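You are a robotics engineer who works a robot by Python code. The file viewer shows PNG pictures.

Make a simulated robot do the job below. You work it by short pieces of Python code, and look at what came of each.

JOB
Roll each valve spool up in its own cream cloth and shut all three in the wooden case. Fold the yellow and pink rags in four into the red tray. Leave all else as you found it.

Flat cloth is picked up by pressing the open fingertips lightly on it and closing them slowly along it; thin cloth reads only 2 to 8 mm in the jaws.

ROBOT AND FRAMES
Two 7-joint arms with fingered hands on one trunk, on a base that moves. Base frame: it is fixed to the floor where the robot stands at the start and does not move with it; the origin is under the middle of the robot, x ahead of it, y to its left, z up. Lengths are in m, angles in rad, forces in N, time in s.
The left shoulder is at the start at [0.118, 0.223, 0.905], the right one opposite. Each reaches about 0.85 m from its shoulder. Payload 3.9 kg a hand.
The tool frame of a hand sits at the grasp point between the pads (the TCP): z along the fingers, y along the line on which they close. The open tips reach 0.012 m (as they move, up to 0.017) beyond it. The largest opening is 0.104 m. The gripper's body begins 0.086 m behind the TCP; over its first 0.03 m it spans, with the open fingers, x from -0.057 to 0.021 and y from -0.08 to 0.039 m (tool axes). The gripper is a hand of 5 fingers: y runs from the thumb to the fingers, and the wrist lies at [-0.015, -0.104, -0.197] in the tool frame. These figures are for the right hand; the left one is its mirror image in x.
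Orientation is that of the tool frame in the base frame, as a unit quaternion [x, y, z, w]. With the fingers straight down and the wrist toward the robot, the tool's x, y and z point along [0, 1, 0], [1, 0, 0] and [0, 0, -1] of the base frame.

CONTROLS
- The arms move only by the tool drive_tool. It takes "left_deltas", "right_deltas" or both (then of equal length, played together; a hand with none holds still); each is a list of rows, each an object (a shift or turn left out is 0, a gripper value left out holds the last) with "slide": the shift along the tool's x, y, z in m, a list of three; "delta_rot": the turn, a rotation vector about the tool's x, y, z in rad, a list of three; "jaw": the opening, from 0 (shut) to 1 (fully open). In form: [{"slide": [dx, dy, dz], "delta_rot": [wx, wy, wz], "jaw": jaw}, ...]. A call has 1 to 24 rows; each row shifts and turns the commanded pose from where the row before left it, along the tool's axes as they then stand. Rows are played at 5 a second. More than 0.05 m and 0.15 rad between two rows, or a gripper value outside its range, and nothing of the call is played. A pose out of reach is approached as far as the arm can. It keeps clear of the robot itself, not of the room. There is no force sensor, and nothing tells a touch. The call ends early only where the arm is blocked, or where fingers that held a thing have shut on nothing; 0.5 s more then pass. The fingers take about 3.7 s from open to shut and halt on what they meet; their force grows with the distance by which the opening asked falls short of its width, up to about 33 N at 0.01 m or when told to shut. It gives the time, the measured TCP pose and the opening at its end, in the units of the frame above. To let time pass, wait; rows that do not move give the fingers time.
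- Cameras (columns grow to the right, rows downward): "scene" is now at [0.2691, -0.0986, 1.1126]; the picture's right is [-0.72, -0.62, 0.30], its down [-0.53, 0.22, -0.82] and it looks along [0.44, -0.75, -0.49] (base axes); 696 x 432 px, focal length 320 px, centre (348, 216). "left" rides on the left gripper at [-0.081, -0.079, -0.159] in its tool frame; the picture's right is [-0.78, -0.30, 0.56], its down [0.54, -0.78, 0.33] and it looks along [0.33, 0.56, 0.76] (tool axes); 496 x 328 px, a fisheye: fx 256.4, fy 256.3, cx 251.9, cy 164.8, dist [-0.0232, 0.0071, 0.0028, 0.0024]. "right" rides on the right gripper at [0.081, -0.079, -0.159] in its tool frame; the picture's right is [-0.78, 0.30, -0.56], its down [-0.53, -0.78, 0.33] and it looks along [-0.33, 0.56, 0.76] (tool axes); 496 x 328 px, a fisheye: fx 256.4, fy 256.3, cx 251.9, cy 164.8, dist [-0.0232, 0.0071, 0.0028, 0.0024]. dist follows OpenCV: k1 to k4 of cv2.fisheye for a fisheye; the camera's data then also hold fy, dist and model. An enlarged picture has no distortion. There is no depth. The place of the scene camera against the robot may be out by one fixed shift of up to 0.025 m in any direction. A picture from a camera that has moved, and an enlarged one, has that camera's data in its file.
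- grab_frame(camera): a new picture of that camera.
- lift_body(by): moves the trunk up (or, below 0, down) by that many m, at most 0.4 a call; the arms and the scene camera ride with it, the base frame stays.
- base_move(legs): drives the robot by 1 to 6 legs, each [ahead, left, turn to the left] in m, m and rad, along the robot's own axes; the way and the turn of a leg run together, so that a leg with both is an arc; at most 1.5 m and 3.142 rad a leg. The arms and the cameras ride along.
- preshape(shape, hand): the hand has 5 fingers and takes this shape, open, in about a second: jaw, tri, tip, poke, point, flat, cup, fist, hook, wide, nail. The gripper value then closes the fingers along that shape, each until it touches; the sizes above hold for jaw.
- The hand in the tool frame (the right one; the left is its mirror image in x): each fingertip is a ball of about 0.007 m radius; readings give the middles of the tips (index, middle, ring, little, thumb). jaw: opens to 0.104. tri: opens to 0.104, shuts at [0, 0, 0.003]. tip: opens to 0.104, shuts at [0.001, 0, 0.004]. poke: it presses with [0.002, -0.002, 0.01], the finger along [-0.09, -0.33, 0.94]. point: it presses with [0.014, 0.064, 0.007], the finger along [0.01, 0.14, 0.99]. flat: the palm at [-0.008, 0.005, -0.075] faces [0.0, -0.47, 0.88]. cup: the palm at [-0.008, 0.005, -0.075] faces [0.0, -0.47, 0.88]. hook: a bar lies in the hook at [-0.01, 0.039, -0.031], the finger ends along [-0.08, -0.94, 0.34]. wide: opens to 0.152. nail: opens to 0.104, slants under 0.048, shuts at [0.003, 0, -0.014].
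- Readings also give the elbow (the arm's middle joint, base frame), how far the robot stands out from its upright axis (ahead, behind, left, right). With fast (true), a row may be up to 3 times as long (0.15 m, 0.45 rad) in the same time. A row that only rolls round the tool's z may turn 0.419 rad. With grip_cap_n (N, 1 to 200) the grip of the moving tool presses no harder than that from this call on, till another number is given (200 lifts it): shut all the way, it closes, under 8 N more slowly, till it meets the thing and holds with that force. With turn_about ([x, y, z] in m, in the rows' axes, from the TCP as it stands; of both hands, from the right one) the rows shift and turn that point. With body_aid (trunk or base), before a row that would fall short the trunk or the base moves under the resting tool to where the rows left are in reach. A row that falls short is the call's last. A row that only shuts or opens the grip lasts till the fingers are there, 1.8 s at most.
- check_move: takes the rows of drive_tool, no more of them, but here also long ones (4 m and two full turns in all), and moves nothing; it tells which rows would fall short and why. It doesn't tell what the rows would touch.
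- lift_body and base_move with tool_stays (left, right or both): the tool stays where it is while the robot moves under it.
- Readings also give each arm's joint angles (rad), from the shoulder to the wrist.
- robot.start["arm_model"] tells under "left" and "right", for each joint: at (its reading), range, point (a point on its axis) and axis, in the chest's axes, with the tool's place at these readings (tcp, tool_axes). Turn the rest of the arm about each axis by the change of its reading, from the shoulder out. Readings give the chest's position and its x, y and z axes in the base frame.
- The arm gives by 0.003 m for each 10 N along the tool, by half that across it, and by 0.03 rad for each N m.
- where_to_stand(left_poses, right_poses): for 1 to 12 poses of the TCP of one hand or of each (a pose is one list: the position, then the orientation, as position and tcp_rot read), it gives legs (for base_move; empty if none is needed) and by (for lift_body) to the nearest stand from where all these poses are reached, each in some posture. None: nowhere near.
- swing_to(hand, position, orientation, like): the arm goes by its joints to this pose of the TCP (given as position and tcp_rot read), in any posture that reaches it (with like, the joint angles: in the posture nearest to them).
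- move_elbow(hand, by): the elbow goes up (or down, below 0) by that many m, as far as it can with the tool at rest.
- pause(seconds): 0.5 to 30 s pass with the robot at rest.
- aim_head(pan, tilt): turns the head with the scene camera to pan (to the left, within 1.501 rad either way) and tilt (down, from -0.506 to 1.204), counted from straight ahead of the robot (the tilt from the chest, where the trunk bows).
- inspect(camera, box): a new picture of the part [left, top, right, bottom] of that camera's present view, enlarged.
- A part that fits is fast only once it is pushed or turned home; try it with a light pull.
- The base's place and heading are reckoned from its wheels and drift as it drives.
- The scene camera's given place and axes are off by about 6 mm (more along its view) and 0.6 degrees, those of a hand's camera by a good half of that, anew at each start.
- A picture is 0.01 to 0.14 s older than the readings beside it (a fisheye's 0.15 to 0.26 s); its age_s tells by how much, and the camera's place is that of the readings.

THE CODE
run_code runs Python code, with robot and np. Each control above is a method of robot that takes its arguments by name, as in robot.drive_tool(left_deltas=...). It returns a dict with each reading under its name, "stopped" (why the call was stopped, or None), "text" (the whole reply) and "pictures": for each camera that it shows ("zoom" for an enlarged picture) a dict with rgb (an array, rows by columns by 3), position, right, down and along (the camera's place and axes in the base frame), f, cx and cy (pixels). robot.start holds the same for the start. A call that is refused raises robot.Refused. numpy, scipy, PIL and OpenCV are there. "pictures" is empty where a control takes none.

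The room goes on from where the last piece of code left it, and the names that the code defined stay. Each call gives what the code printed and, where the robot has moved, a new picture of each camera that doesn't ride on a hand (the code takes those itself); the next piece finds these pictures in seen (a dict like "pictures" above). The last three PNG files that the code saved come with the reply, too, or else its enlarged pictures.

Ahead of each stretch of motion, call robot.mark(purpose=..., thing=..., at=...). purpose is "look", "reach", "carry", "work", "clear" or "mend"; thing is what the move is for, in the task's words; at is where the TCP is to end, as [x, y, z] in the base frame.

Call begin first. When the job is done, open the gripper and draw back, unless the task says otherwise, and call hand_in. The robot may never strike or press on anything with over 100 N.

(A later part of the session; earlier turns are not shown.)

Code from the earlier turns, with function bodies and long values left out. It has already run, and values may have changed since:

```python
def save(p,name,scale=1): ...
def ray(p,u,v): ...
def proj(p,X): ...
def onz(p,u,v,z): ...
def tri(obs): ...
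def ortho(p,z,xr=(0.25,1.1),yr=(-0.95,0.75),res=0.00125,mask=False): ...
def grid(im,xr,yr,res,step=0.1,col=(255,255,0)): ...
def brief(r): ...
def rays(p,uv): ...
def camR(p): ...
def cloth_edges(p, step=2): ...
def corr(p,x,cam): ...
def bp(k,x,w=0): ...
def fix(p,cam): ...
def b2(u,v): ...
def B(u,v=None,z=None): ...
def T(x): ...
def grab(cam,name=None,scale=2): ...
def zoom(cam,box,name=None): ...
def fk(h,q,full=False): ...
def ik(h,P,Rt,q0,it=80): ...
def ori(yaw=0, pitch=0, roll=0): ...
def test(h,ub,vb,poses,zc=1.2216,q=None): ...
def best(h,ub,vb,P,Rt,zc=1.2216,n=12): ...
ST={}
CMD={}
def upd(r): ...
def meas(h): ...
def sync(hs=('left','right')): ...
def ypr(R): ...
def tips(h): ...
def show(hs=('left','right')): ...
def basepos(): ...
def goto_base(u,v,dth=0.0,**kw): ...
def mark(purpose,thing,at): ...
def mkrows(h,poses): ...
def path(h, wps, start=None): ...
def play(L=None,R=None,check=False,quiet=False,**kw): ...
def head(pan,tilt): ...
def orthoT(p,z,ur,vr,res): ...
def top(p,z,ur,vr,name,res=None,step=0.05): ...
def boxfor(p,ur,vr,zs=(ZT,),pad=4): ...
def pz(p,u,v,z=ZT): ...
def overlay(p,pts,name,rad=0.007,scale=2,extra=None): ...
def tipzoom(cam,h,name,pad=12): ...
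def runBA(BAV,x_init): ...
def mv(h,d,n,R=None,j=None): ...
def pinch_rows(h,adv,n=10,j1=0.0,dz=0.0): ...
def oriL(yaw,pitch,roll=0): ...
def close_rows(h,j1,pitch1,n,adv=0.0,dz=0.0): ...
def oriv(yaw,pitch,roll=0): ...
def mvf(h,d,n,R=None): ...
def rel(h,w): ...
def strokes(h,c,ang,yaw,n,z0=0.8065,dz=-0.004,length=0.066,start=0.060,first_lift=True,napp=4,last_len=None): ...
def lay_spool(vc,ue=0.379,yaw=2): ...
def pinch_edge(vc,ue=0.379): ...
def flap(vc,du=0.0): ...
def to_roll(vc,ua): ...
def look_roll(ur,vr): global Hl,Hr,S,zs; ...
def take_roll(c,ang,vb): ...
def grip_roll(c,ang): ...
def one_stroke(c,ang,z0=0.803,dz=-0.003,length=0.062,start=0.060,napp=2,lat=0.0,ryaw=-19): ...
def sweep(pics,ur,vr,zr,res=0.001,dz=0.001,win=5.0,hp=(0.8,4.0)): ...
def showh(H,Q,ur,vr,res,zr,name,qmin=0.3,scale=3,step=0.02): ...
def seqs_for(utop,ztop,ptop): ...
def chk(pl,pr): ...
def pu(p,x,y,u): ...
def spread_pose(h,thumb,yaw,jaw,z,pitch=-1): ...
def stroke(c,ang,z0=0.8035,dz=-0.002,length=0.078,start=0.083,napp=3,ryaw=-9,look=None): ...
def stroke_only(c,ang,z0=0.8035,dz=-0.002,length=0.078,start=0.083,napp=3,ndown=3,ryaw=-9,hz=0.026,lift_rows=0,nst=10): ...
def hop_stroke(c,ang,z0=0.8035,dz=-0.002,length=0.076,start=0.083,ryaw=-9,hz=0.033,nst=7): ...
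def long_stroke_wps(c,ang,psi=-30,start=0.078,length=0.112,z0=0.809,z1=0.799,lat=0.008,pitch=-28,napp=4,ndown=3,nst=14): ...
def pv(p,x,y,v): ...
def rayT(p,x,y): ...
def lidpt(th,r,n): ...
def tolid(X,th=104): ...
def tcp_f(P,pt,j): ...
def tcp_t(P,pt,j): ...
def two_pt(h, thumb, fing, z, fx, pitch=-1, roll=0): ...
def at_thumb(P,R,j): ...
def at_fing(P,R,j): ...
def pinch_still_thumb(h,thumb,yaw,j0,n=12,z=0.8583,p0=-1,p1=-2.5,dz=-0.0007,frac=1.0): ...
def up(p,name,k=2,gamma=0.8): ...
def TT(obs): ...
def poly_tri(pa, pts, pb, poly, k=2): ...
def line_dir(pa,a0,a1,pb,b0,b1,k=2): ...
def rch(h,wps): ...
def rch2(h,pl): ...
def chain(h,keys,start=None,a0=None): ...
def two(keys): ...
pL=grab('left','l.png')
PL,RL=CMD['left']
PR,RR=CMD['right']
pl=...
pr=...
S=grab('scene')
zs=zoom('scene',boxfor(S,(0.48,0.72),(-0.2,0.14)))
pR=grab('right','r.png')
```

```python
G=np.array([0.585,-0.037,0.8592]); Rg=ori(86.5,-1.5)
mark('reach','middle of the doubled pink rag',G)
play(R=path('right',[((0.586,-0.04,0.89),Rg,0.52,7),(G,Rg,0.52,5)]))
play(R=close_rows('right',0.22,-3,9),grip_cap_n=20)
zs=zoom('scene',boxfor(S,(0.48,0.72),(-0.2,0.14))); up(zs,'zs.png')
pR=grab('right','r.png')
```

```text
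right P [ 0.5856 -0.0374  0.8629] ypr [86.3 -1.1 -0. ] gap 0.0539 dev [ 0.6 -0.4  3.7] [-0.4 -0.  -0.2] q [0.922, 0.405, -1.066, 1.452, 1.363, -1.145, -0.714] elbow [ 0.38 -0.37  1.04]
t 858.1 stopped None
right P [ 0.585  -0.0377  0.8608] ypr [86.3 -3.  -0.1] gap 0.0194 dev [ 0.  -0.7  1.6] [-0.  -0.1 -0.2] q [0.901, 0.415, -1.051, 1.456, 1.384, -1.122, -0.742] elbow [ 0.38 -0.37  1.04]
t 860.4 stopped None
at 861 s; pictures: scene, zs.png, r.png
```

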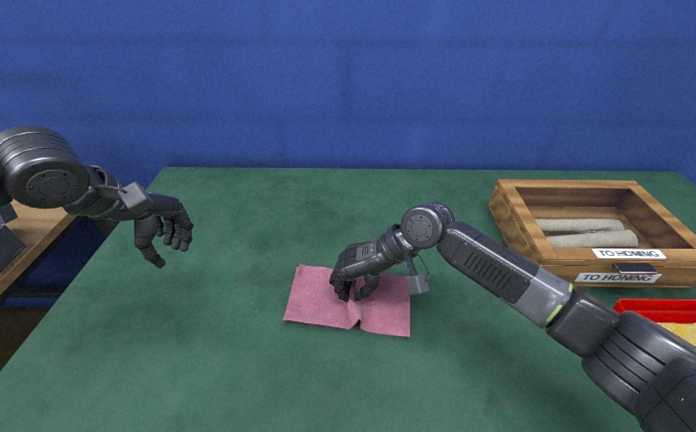

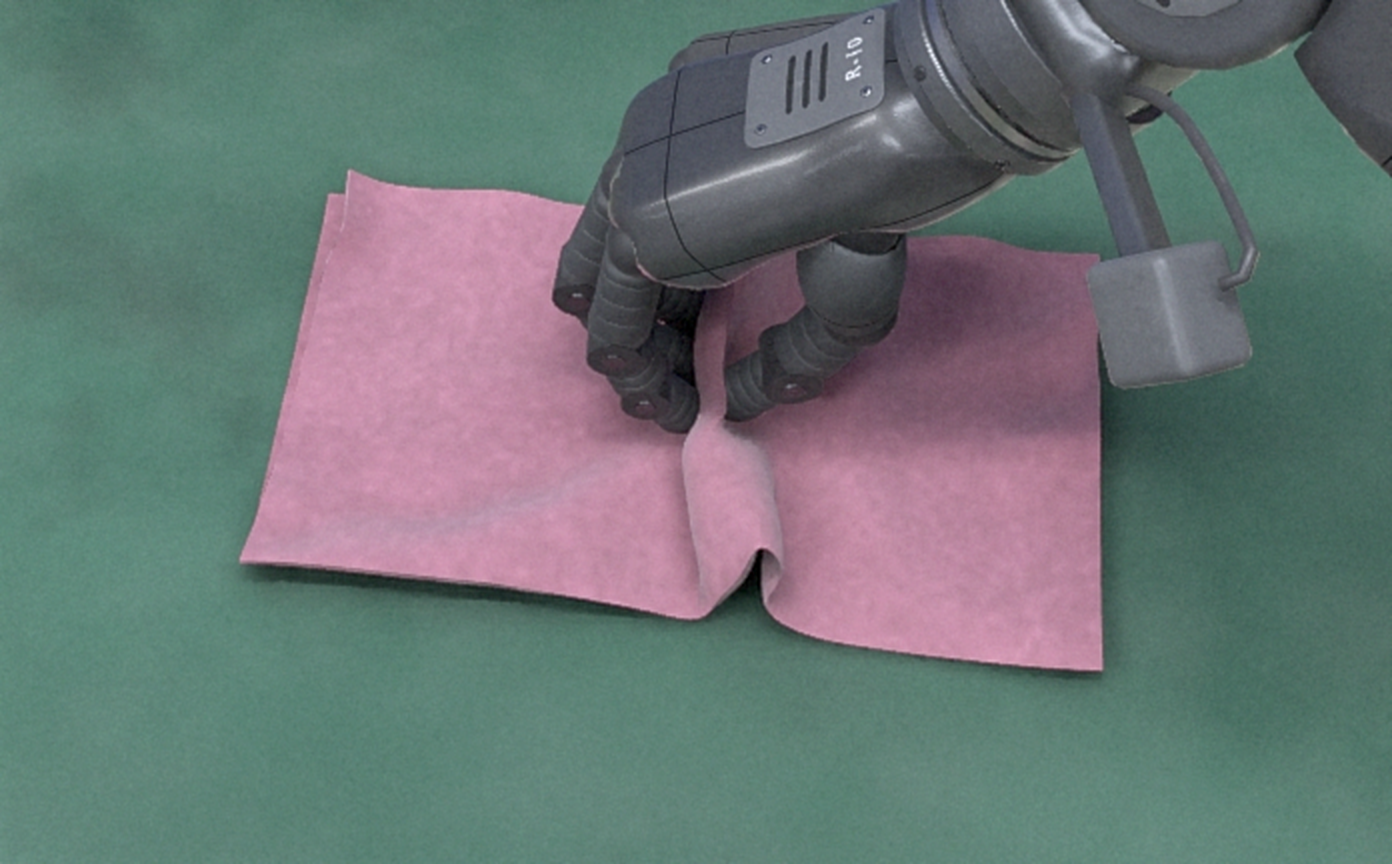

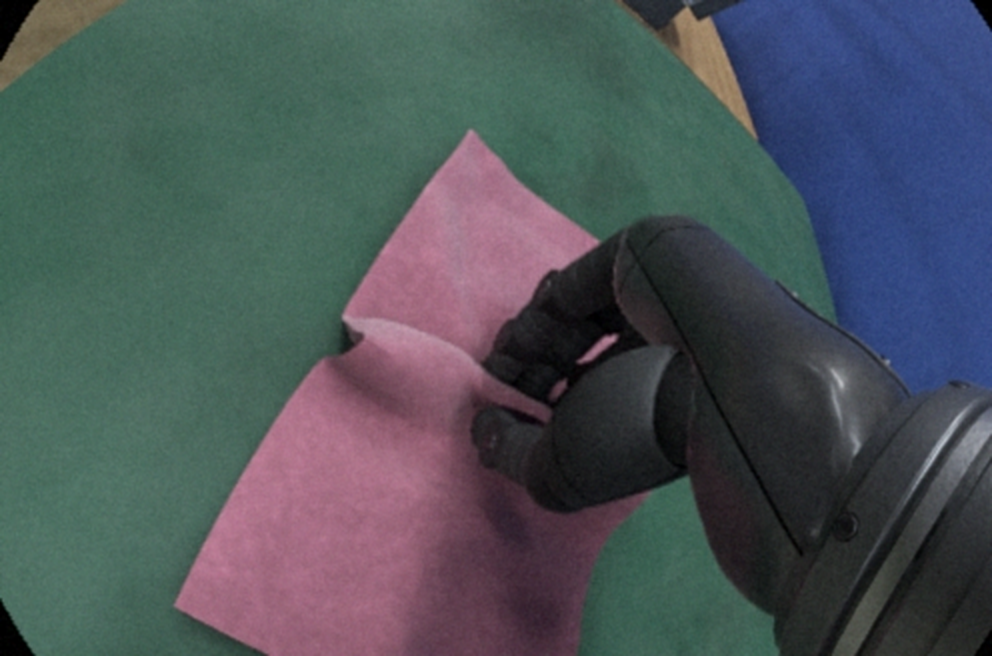

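```python
play(R=close_rows('right',0.0,-4,6)+[(CMD['right'][0],ori(86.5,-4),0)]*2,grip_cap_n=20)
zs0=zoom('scene',boxfor(S,(0.48,0.72),(-0.2,0.14))); up(zs0,'zs0.png',1)
mark('work','pink rag: second fold',(0.585,-0.037,1.02))
play(R=path('right',[((0.585,-0.037,0.915),ori(87,-3),0,7)]))
zs=zoom('scene',boxfor(S,(0.48,0.72),(-0.2,0.14))); up(zs,'zs.png')
pR=grab('right','r.png')
```

```text
right P [ 0.585  -0.0372  0.8614] ypr [86.3 -4.1 -0. ] gap 0.0078 dev [-0.  -0.2  2.2] [ 0.1 -0.1 -0.2] q [0.892, 0.419, -1.04, 1.456, 1.398, -1.114, -0.757] elbow [ 0.38 -0.37  1.03]
t 862.9 stopped None
right P [ 0.5845 -0.0383  0.9162] ypr [86.9 -2.8 -0. ] gap 0.0035 dev [-0.5 -1.3  1.2] [-0.2  0.  -0.1] q [0.976, 0.433, -1.018, 1.534, 1.414, -1.215, -0.656] elbow [ 0.39 -0.38  1.06]
t 864.8 stopped None
at 865 s; pictures: scene, zs0.png, zs.png, r.png
```

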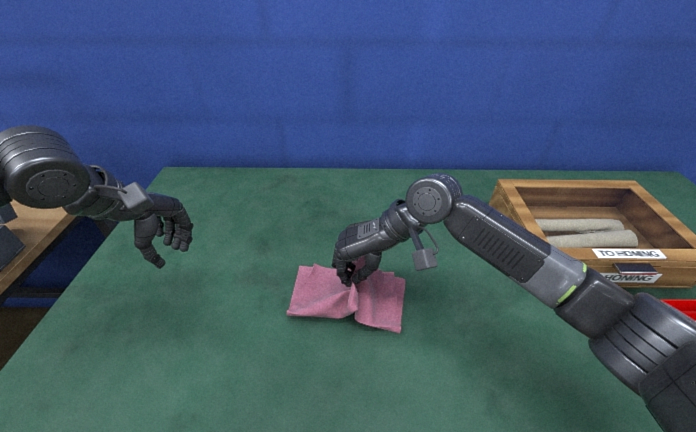

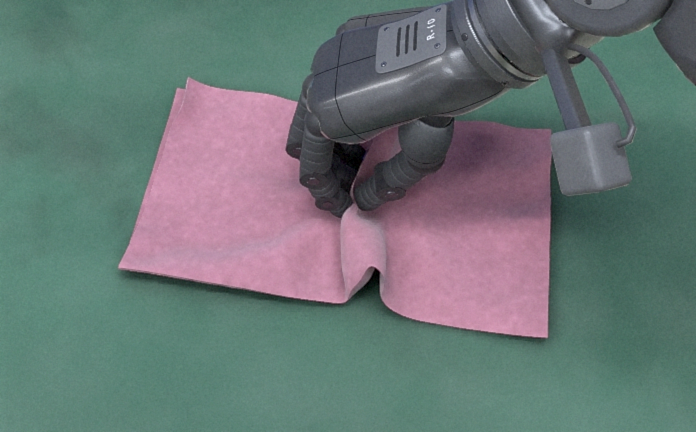

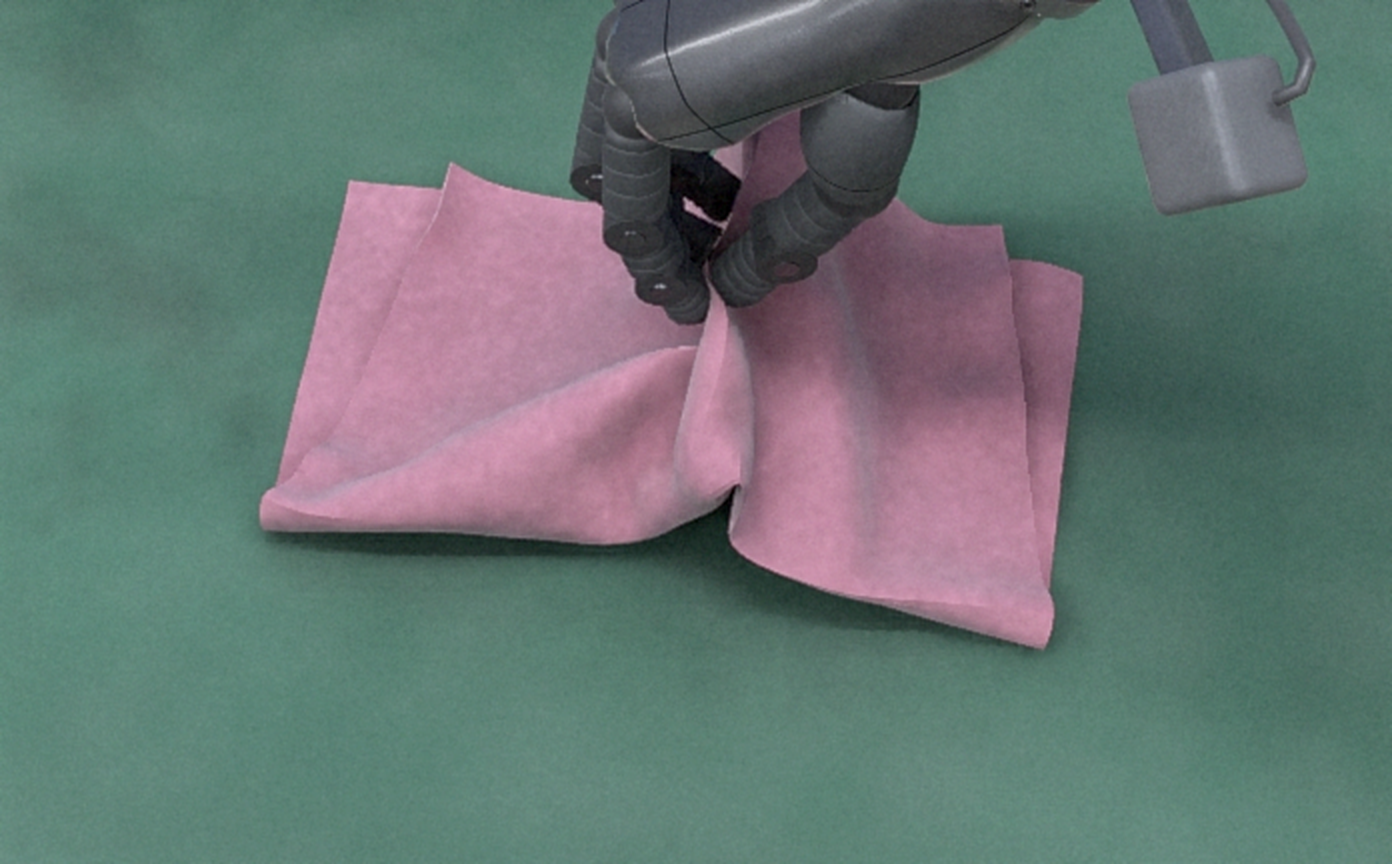

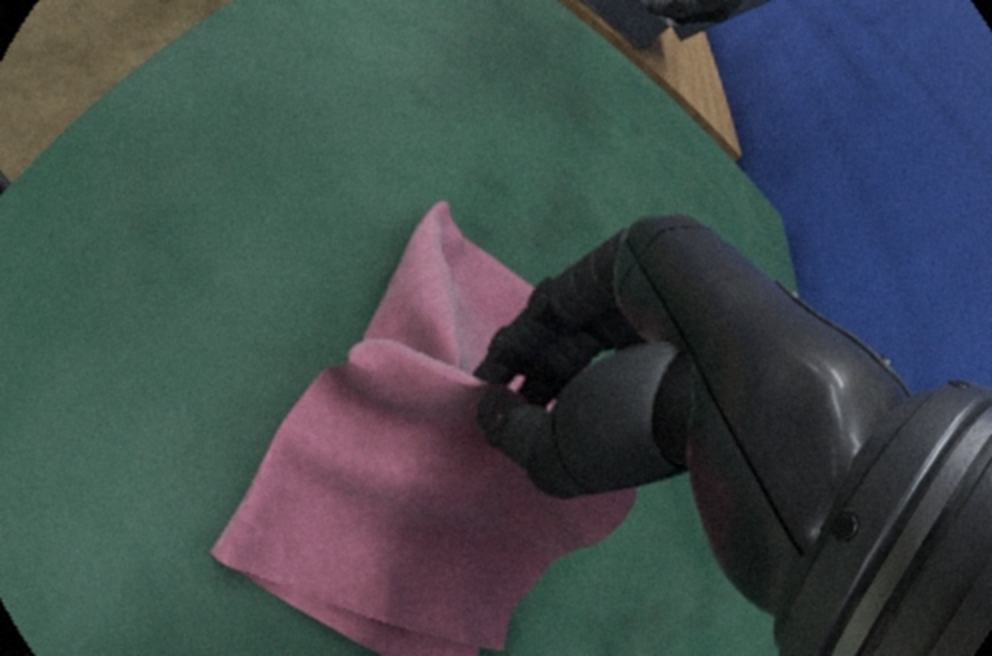

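```python
mark('mend','pink rag: set the top layer back and smooth it',(0.585,-0.037,0.86))
play(R=path('right',[((0.5845,-0.037,0.8602),ori(86.5,-4),0,7)]))
zs0=zoom('scene',boxfor(S,(0.48,0.72),(-0.2,0.14))); up(zs0,'zs0.png',2)
pR=grab('right','r.png')
```

```text
right P [ 0.5846 -0.0377  0.8629] ypr [86.4 -3.8 -0.1] gap 0.0012 dev [ 0.1 -0.7  2.7] [-0.2 -0.1 -0.1] q [0.888, 0.417, -1.031, 1.463, 1.384, -1.124, -0.752] elbow [ 0.38 -0.37  1.03]
t 867.1 stopped None
at 867 s; pictures: scene, zs0.png, r.png
```

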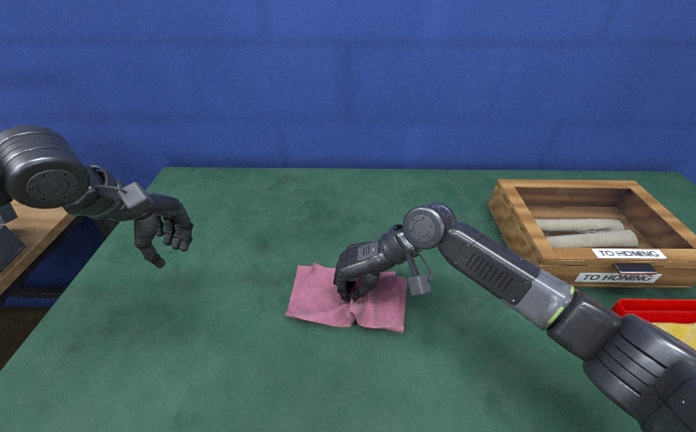

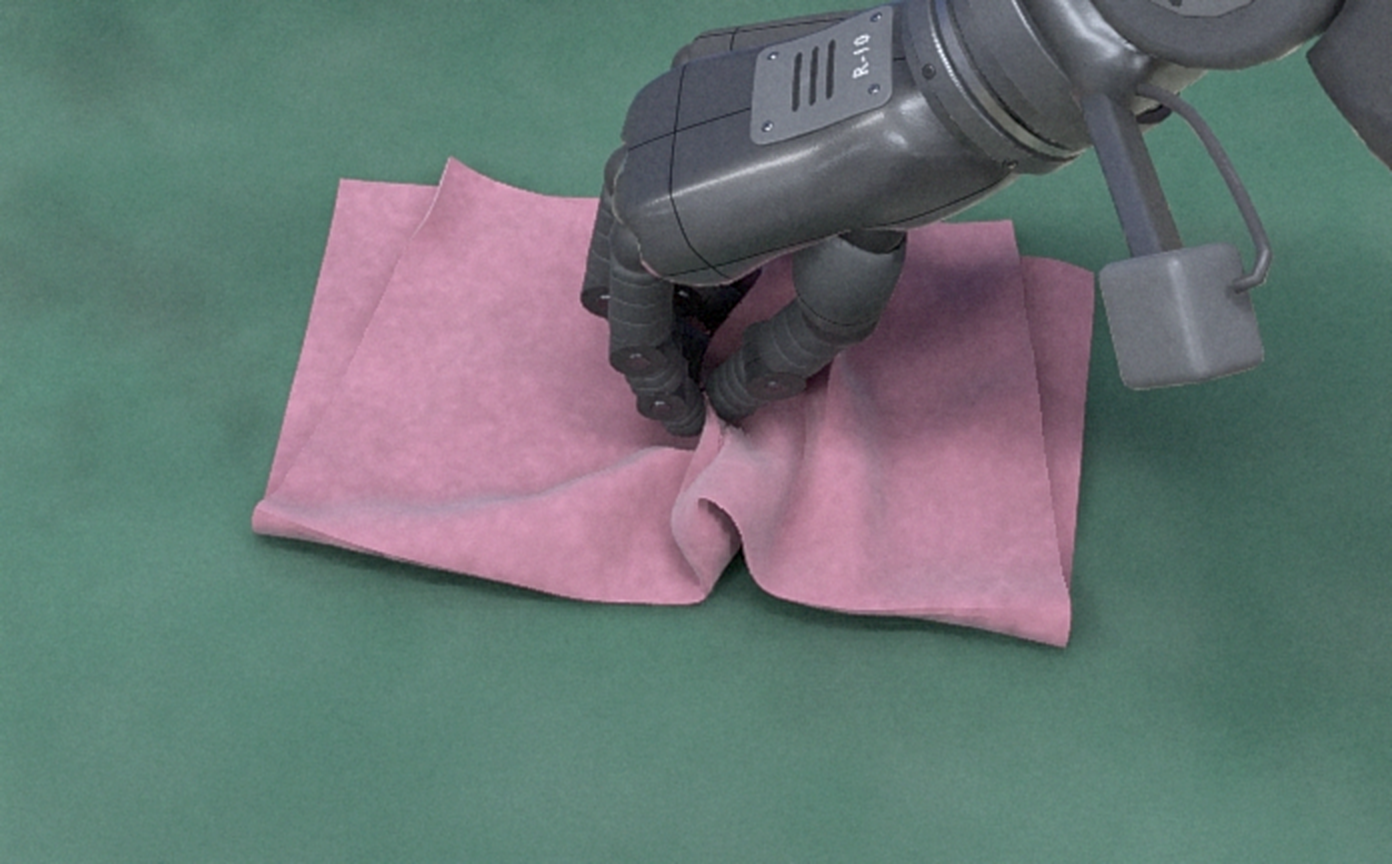

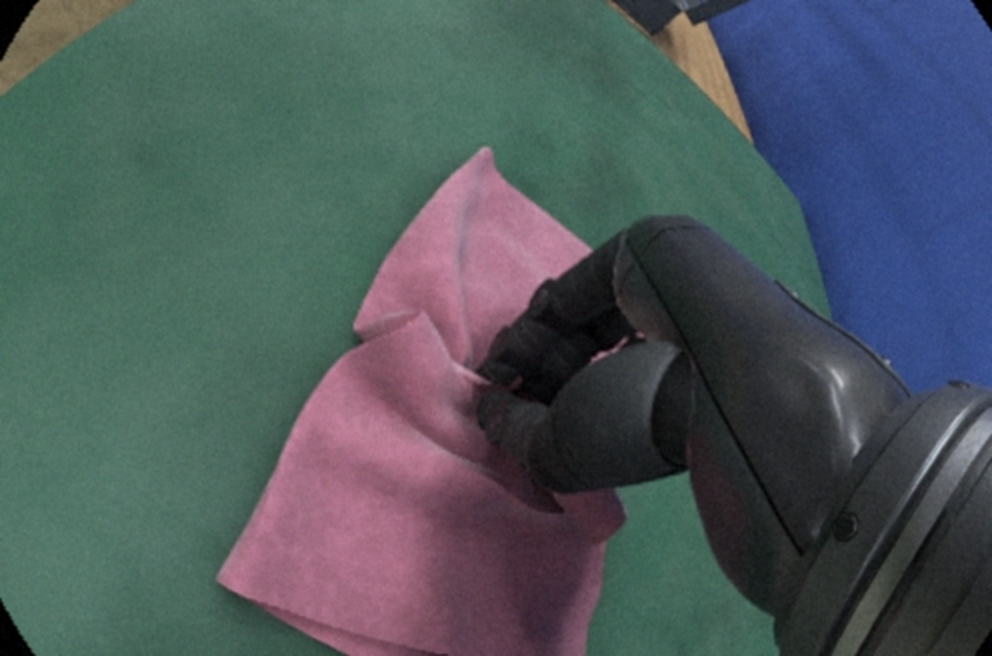

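```python
play(R=close_rows('right',0.6,-1.5,14,dz=-0.0003))
zs0=zoom('scene',boxfor(S,(0.48,0.72),(-0.2,0.14))); up(zs0,'zs0.png',2)
pR=grab('right','r.png')
```

```text
right P [ 0.5855 -0.0373  0.8644] ypr [86.3 -1.5 -0.2] gap 0.0644 dev [ 1.  -0.3  4.5] [-0.  -0.2 -0.2] q [0.911, 0.405, -1.049, 1.457, 1.36, -1.15, -0.717] elbow [ 0.38 -0.37  1.04]
t 870.4 stopped None
at 870 s; pictures: scene, zs0.png, r.png
```

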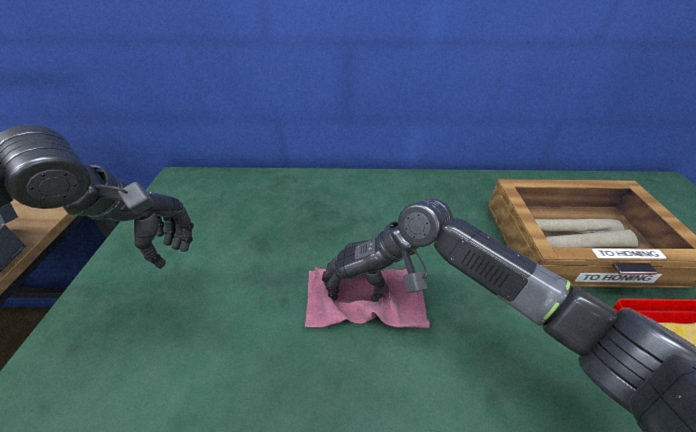

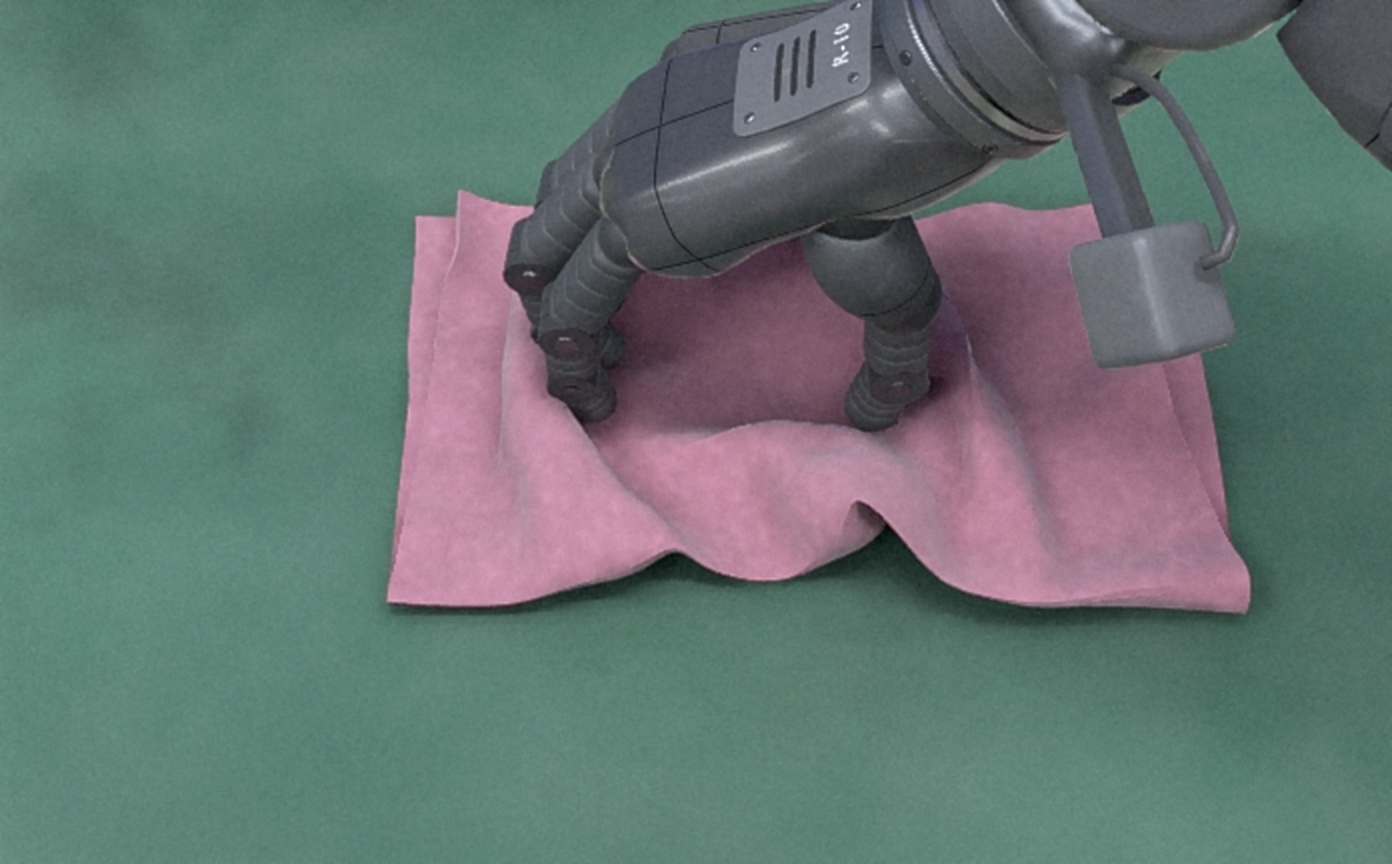

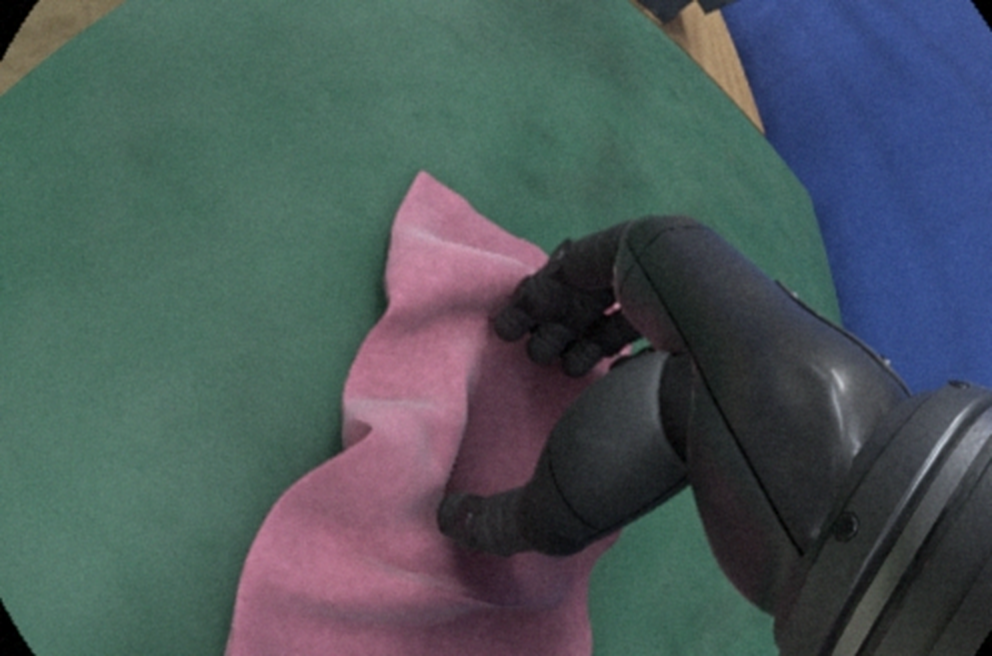

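```python
mark('mend','pink rag: stretch the doubled strip flat',(0.585,-0.15,0.90))
P,R=CMD['right']
pr=path('right',[(P+[0,0,0.04],R,0.6,4),((0.588,-0.165,0.925),ori(6,0,3),0.65,14)])
pl=path('left',[((0.595,0.09,0.93),ori(-6,0,-2),0.65,18)])
print([max(np.linalg.norm(r['delta_rot']) for r in mkrows(h,p)) for h,p in (('left',pl),('right',pr))])
if chk(pl,pr): play(L=pl,R=pr)
S=grab('scene'); zs=zoom('scene',boxfor(S,(0.48,0.72),(-0.2,0.14))); up(zs,'zs.png')
top(zs,0.857,(0.48,0.72),(-0.22,0.15),'top.png',step=0.02)
pR=grab('right','r.png')
```

```text
[np.float64(0.01985586399743472), np.float64(0.1495453550914487)]
every row is in reach
left P [0.5985 0.0923 0.9276] ypr [-7.9 -0.4 -1.9] gap 0.0653 dev [ 3.5  2.3 -2.4] [ 0.1 -0.4 -1.9] q [1.676, 0.693, -2.025, 1.965, 0.773, -0.97, 1.487] elbow [0.39 0.39 1.24]
right P [ 0.5879 -0.1661  0.9266] ypr [ 6.  -0.2  2.8] gap 0.0661 dev [-0.1 -1.1  1.6] [-0.2 -0.2 -0. ] q [0.75, 0.665, -0.885, 2.021, 0.538, -1.457, 0.906] elbow [ 0.32 -0.44  1.04]
t 875.1 stopped None
at 875 s; pictures: scene, zs.png, top.png, r.png
```

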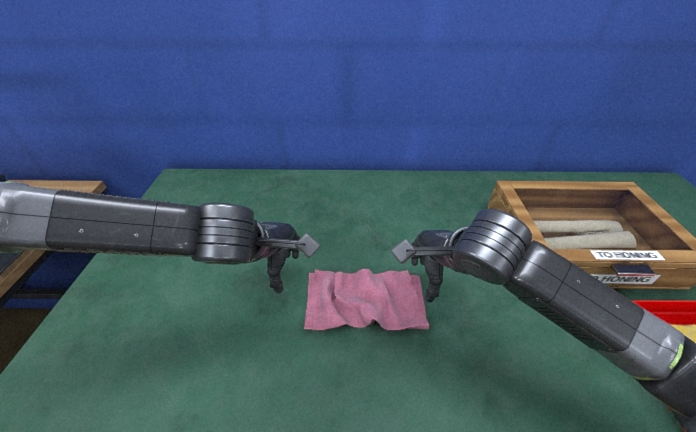

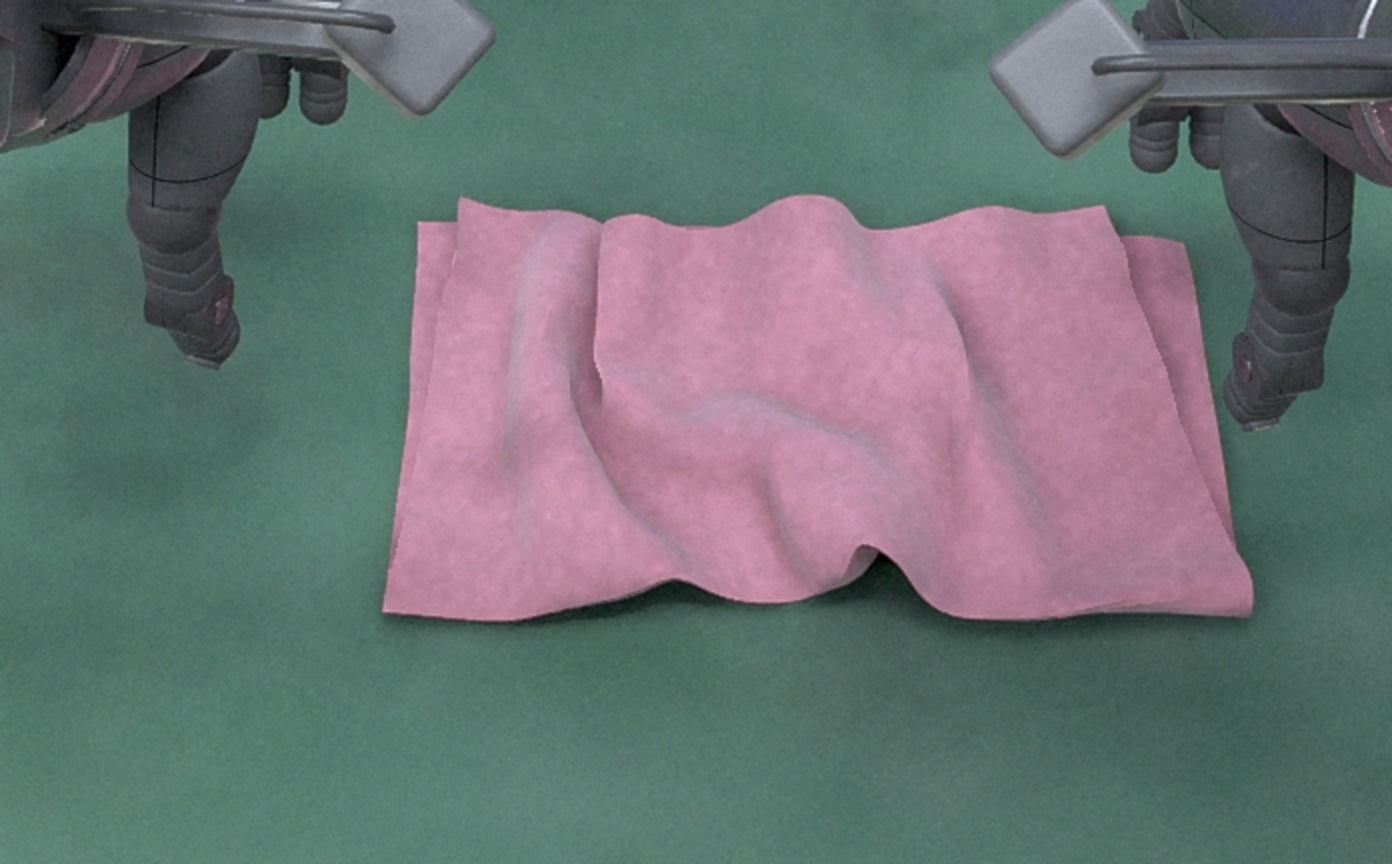

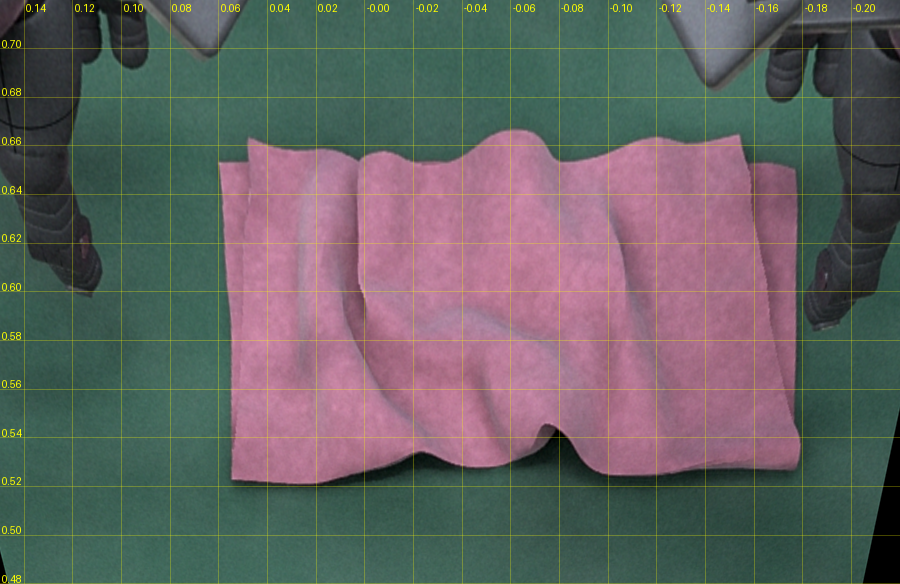

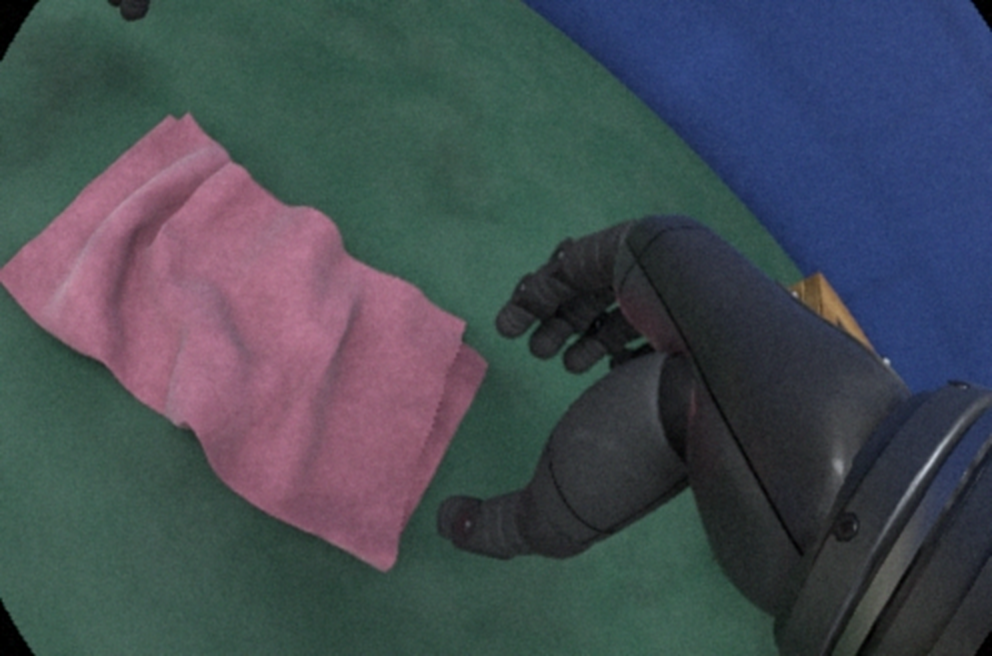

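```python
sync()
zc=0.8603
L0=np.array([0.589,0.040,zc]); R0_=np.array([0.590,-0.150,zc]); jw=0.74
pl=path('left',[(L0+[0,0.002,0.022],ori(-5,0.5,-6),jw,6),(L0,ori(-5,0.5,-6),jw,4)])
pr=path('right',[(R0_+[0,0,0.022],ori(10,0.5,6),jw,6),(R0_,ori(10,0.5,6),jw,4)])
if chk(pl,pr):
    play(L=pl,R=pr)
    pl=path('left',[(L0+[0,0.027,0],ori(2,0.5,-6),jw,9)]); pr=path('right',[(R0_+[0,-0.024,0],ori(2,0.5,6),jw,9)])
    play(L=pl,R=pr)
S=grab('scene'); zs=zoom('scene',boxfor(S,(0.48,0.72),(-0.23,0.14))); up(zs,'zs.png')
pL=grab('left','l.png'); pR=grab('right','r.png')
```

```text
every row is in reach
left P [0.5899 0.0395 0.8634] ypr [-5.2 -0.  -5.8] gap 0.0751 dev [ 0.9 -0.5  3.1] [ 0.1 -0.5 -0.2] q [1.511, 0.545, -2.019, 1.868, 0.616, -0.972, 1.702] elbow [0.42 0.35 1.19]
right P [ 0.5903 -0.1492  0.864 ] ypr [10.  -0.   6.2] gap 0.0757 dev [0.3 0.8 3.7] [ 0.3 -0.5  0. ] q [0.667, 0.649, -0.93, 1.906, 0.511, -1.239, 0.853] elbow [ 0.31 -0.44  1.01]
t 877.6 stopped None
left P [0.5902 0.0657 0.8636] ypr [ 1.4 -0.3 -6. ] gap 0.0754 dev [ 1.2 -1.3  3.3] [-0.  -0.8 -0.6] q [1.492, 0.6, -2.002, 1.902, 0.588, -1.044, 1.777] elbow [0.41 0.36 1.19]
right P [ 0.5911 -0.1715  0.8641] ypr [ 2.5 -0.2  6.3] gap 0.0763 dev [1.1 2.5 3.8] [ 0.3 -0.7  0.5] q [0.63, 0.672, -0.895, 1.936, 0.447, -1.288, 0.962] elbow [ 0.3  -0.45  1.01]
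t 879.9 stopped None
at 880 s; pictures: scene, zs.png, l.png, r.png
```

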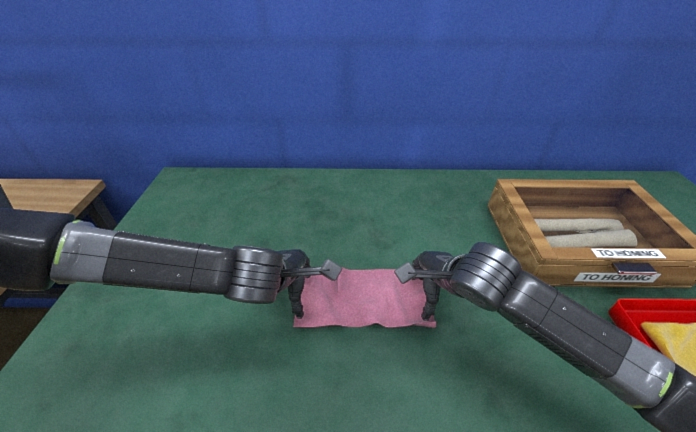

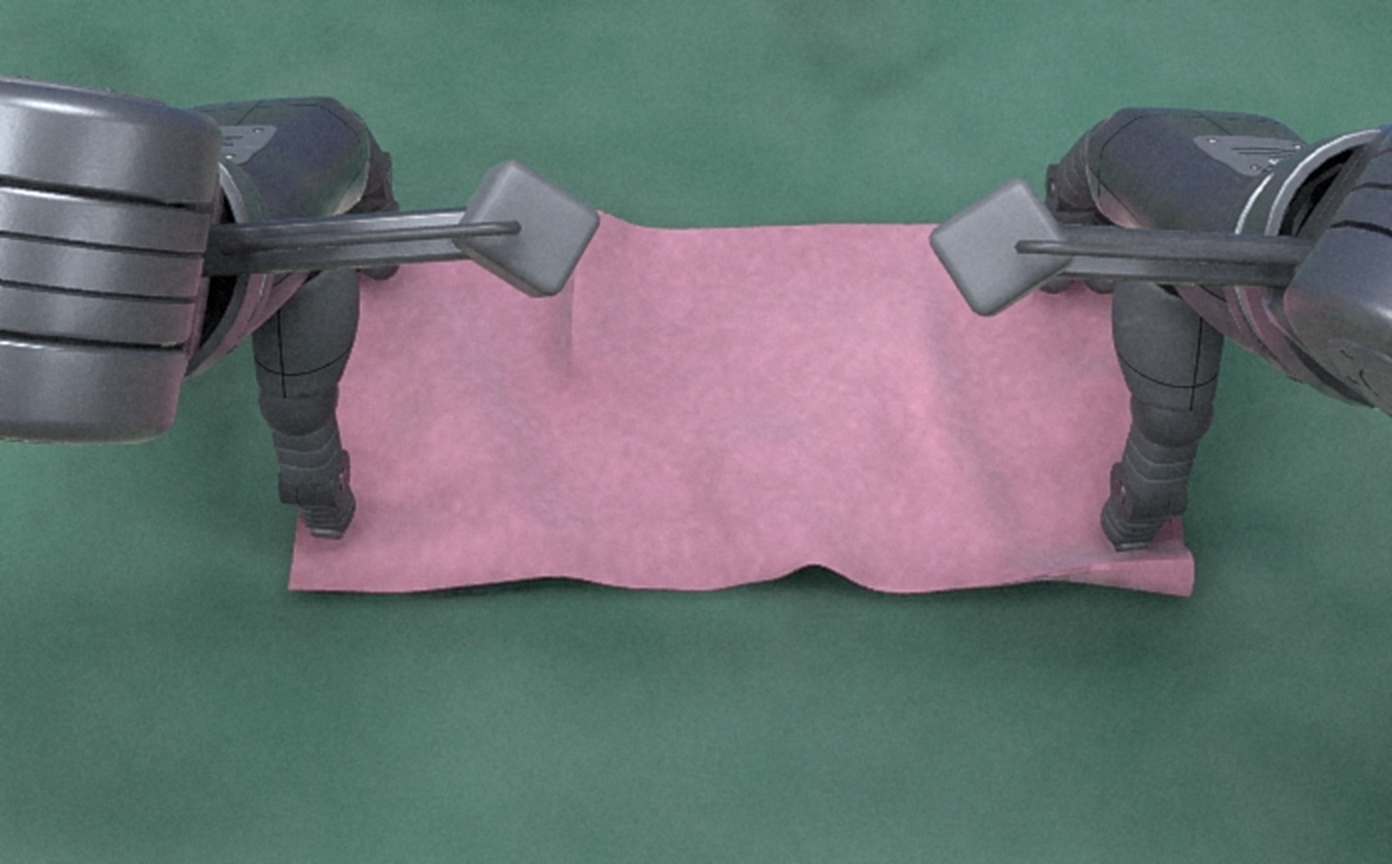

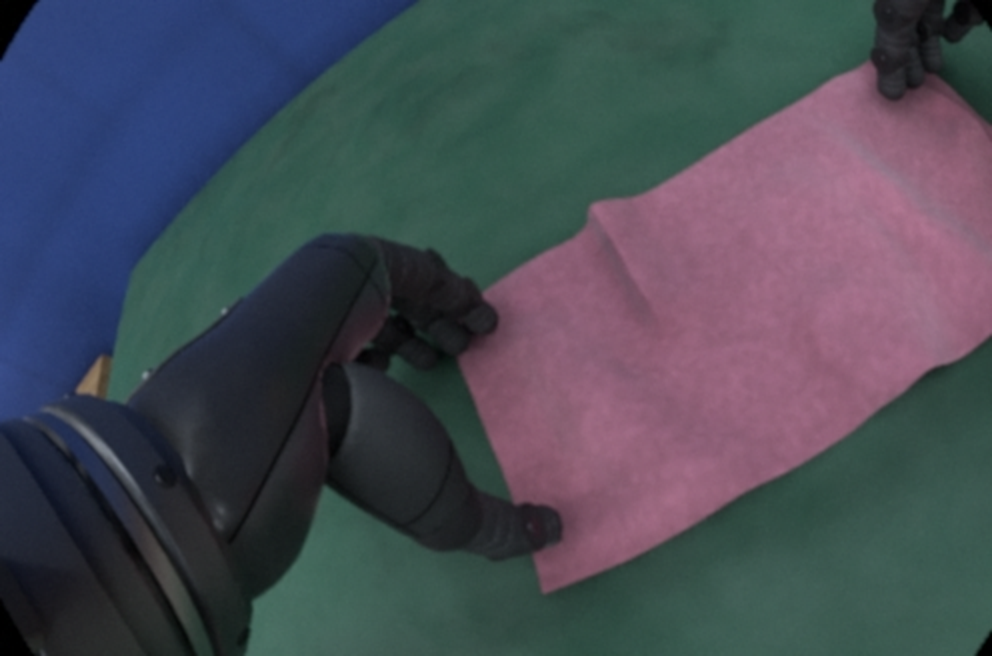

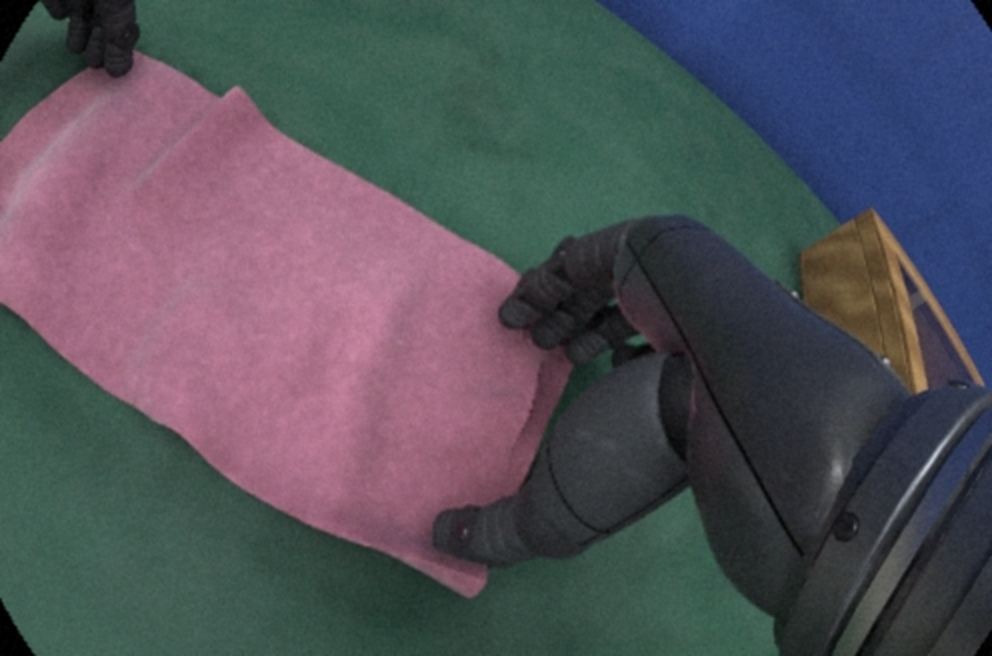

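```python
pr=path('right',[(R0_+[0,-0.034,0],ori(-5,0.5,5),jw,5)])
play(R=pr)
pL=grab('left','l.png'); pR=grab('right','r.png')
```

```text
right P [ 0.5909 -0.1813  0.8641] ypr [-4.7 -0.2  5.4] gap 0.0757 dev [0.9 2.7 3.8] [ 0.4 -0.8  0.3] q [0.616, 0.653, -0.885, 1.948, 0.368, -1.377, 1.065] elbow [ 0.3  -0.44  1.01]
t 881.4 stopped None
at 881 s; pictures: scene, l.png, r.png
```

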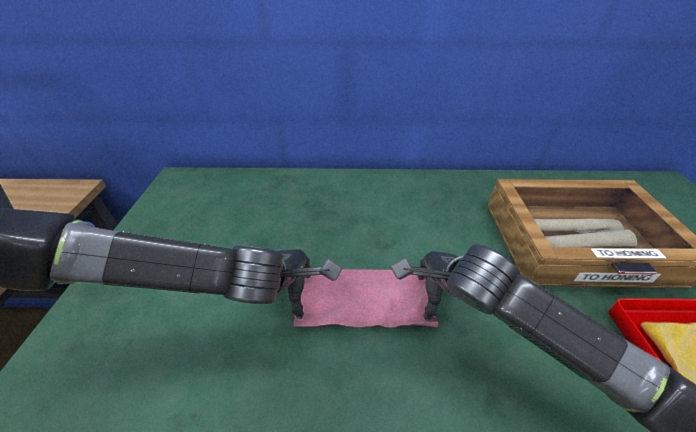

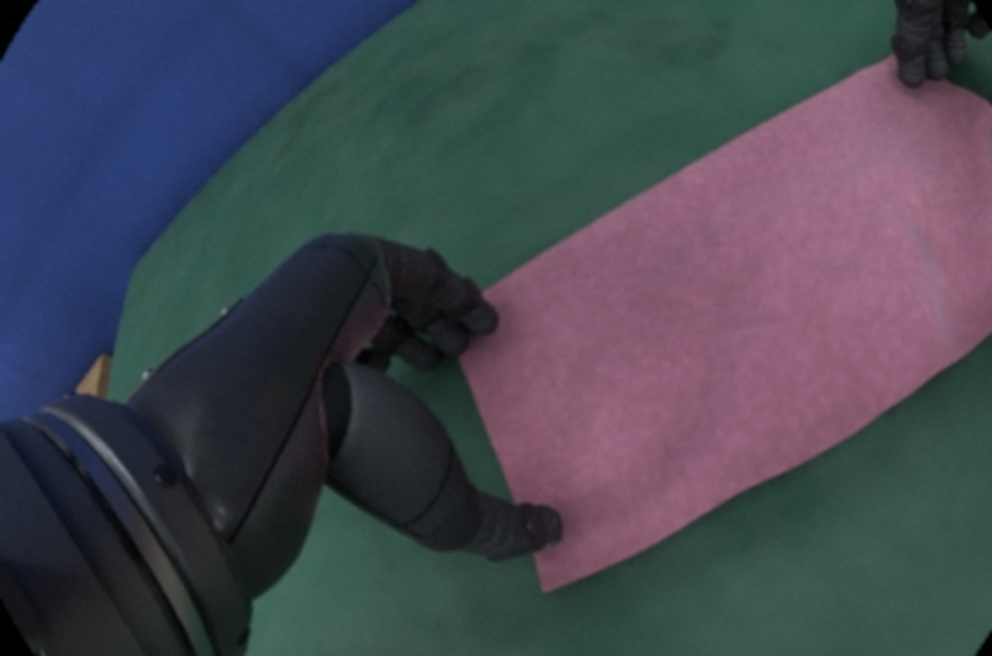

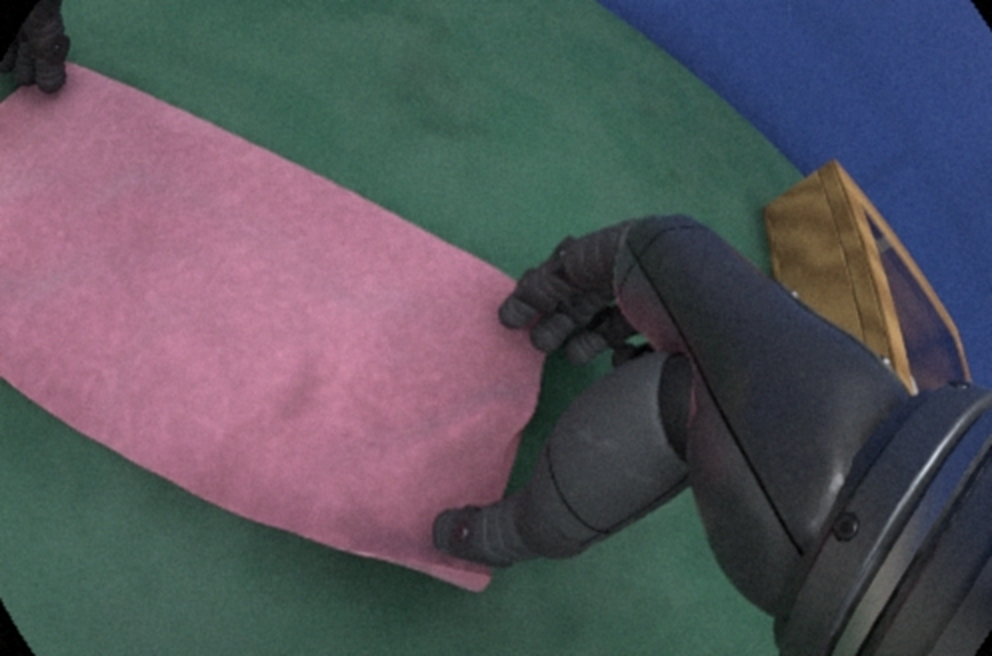

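```python
mark('reach','middle of the doubled pink rag',(0.59,-0.06,0.92))
PL,RL=CMD['left']; PR,RR=CMD['right']
pl=path('left',[(PL+[0,0,0.035],RL,jw,4),((0.54,0.27,1.0),ori(-15,8),0.4,16)])
pr=path('right',[(PR+[0,0,0.035],RR,jw,4),((0.592,-0.10,0.935),ori(86,0),0.9,16)])
print([max(np.linalg.norm(r['delta_rot']) for r in mkrows(h,p)) for h,p in (('left',pl),('right',pr))])
if chk(pl,pr): play(L=pl,R=pr)
S=grab('scene'); zs=zoom('scene',boxfor(S,(0.48,0.72),(-0.23,0.12))); up(zs,'zs.png')
top(zs,0.857,(0.48,0.72),(-0.24,0.13),'top.png',step=0.02)
pR=grab('right','r.png'); print(ST['right_fingertips'])
```

```text
[np.float64(0.03237702927508195), np.float64(0.1483344719001845)]
every row is in reach
left P [0.5409 0.2704 1.0003] ypr [-15.2   7.8   0.2] gap 0.0423 dev [0.9 0.4 0.3] [ 0.1 -0.2 -0.2] q [1.972, 1.255, -2.063, 2.068, 1.325, -0.977, 0.616] elbow [0.24 0.5  1.26]
right P [ 0.5919 -0.0993  0.935 ] ypr [85.9 -0.1  0.3] gap 0.0945 dev [-0.1  0.7  0. ] [ 0.2  0.3 -0.1] q [0.998, 0.545, -0.97, 1.56, 1.475, -1.299, -0.696] elbow [ 0.38 -0.41  1.07]
t 886.4 stopped None
[[0.0058, 0.0538, 0.0034], [-0.0113, 0.0537, 0.0042], [-0.0281, 0.0536, 0.0009], [-0.0432, 0.0542, -0.0167], [0.0006, -0.0555, 0.003]]
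at 886 s; pictures: scene, zs.png, top.png, r.png
```

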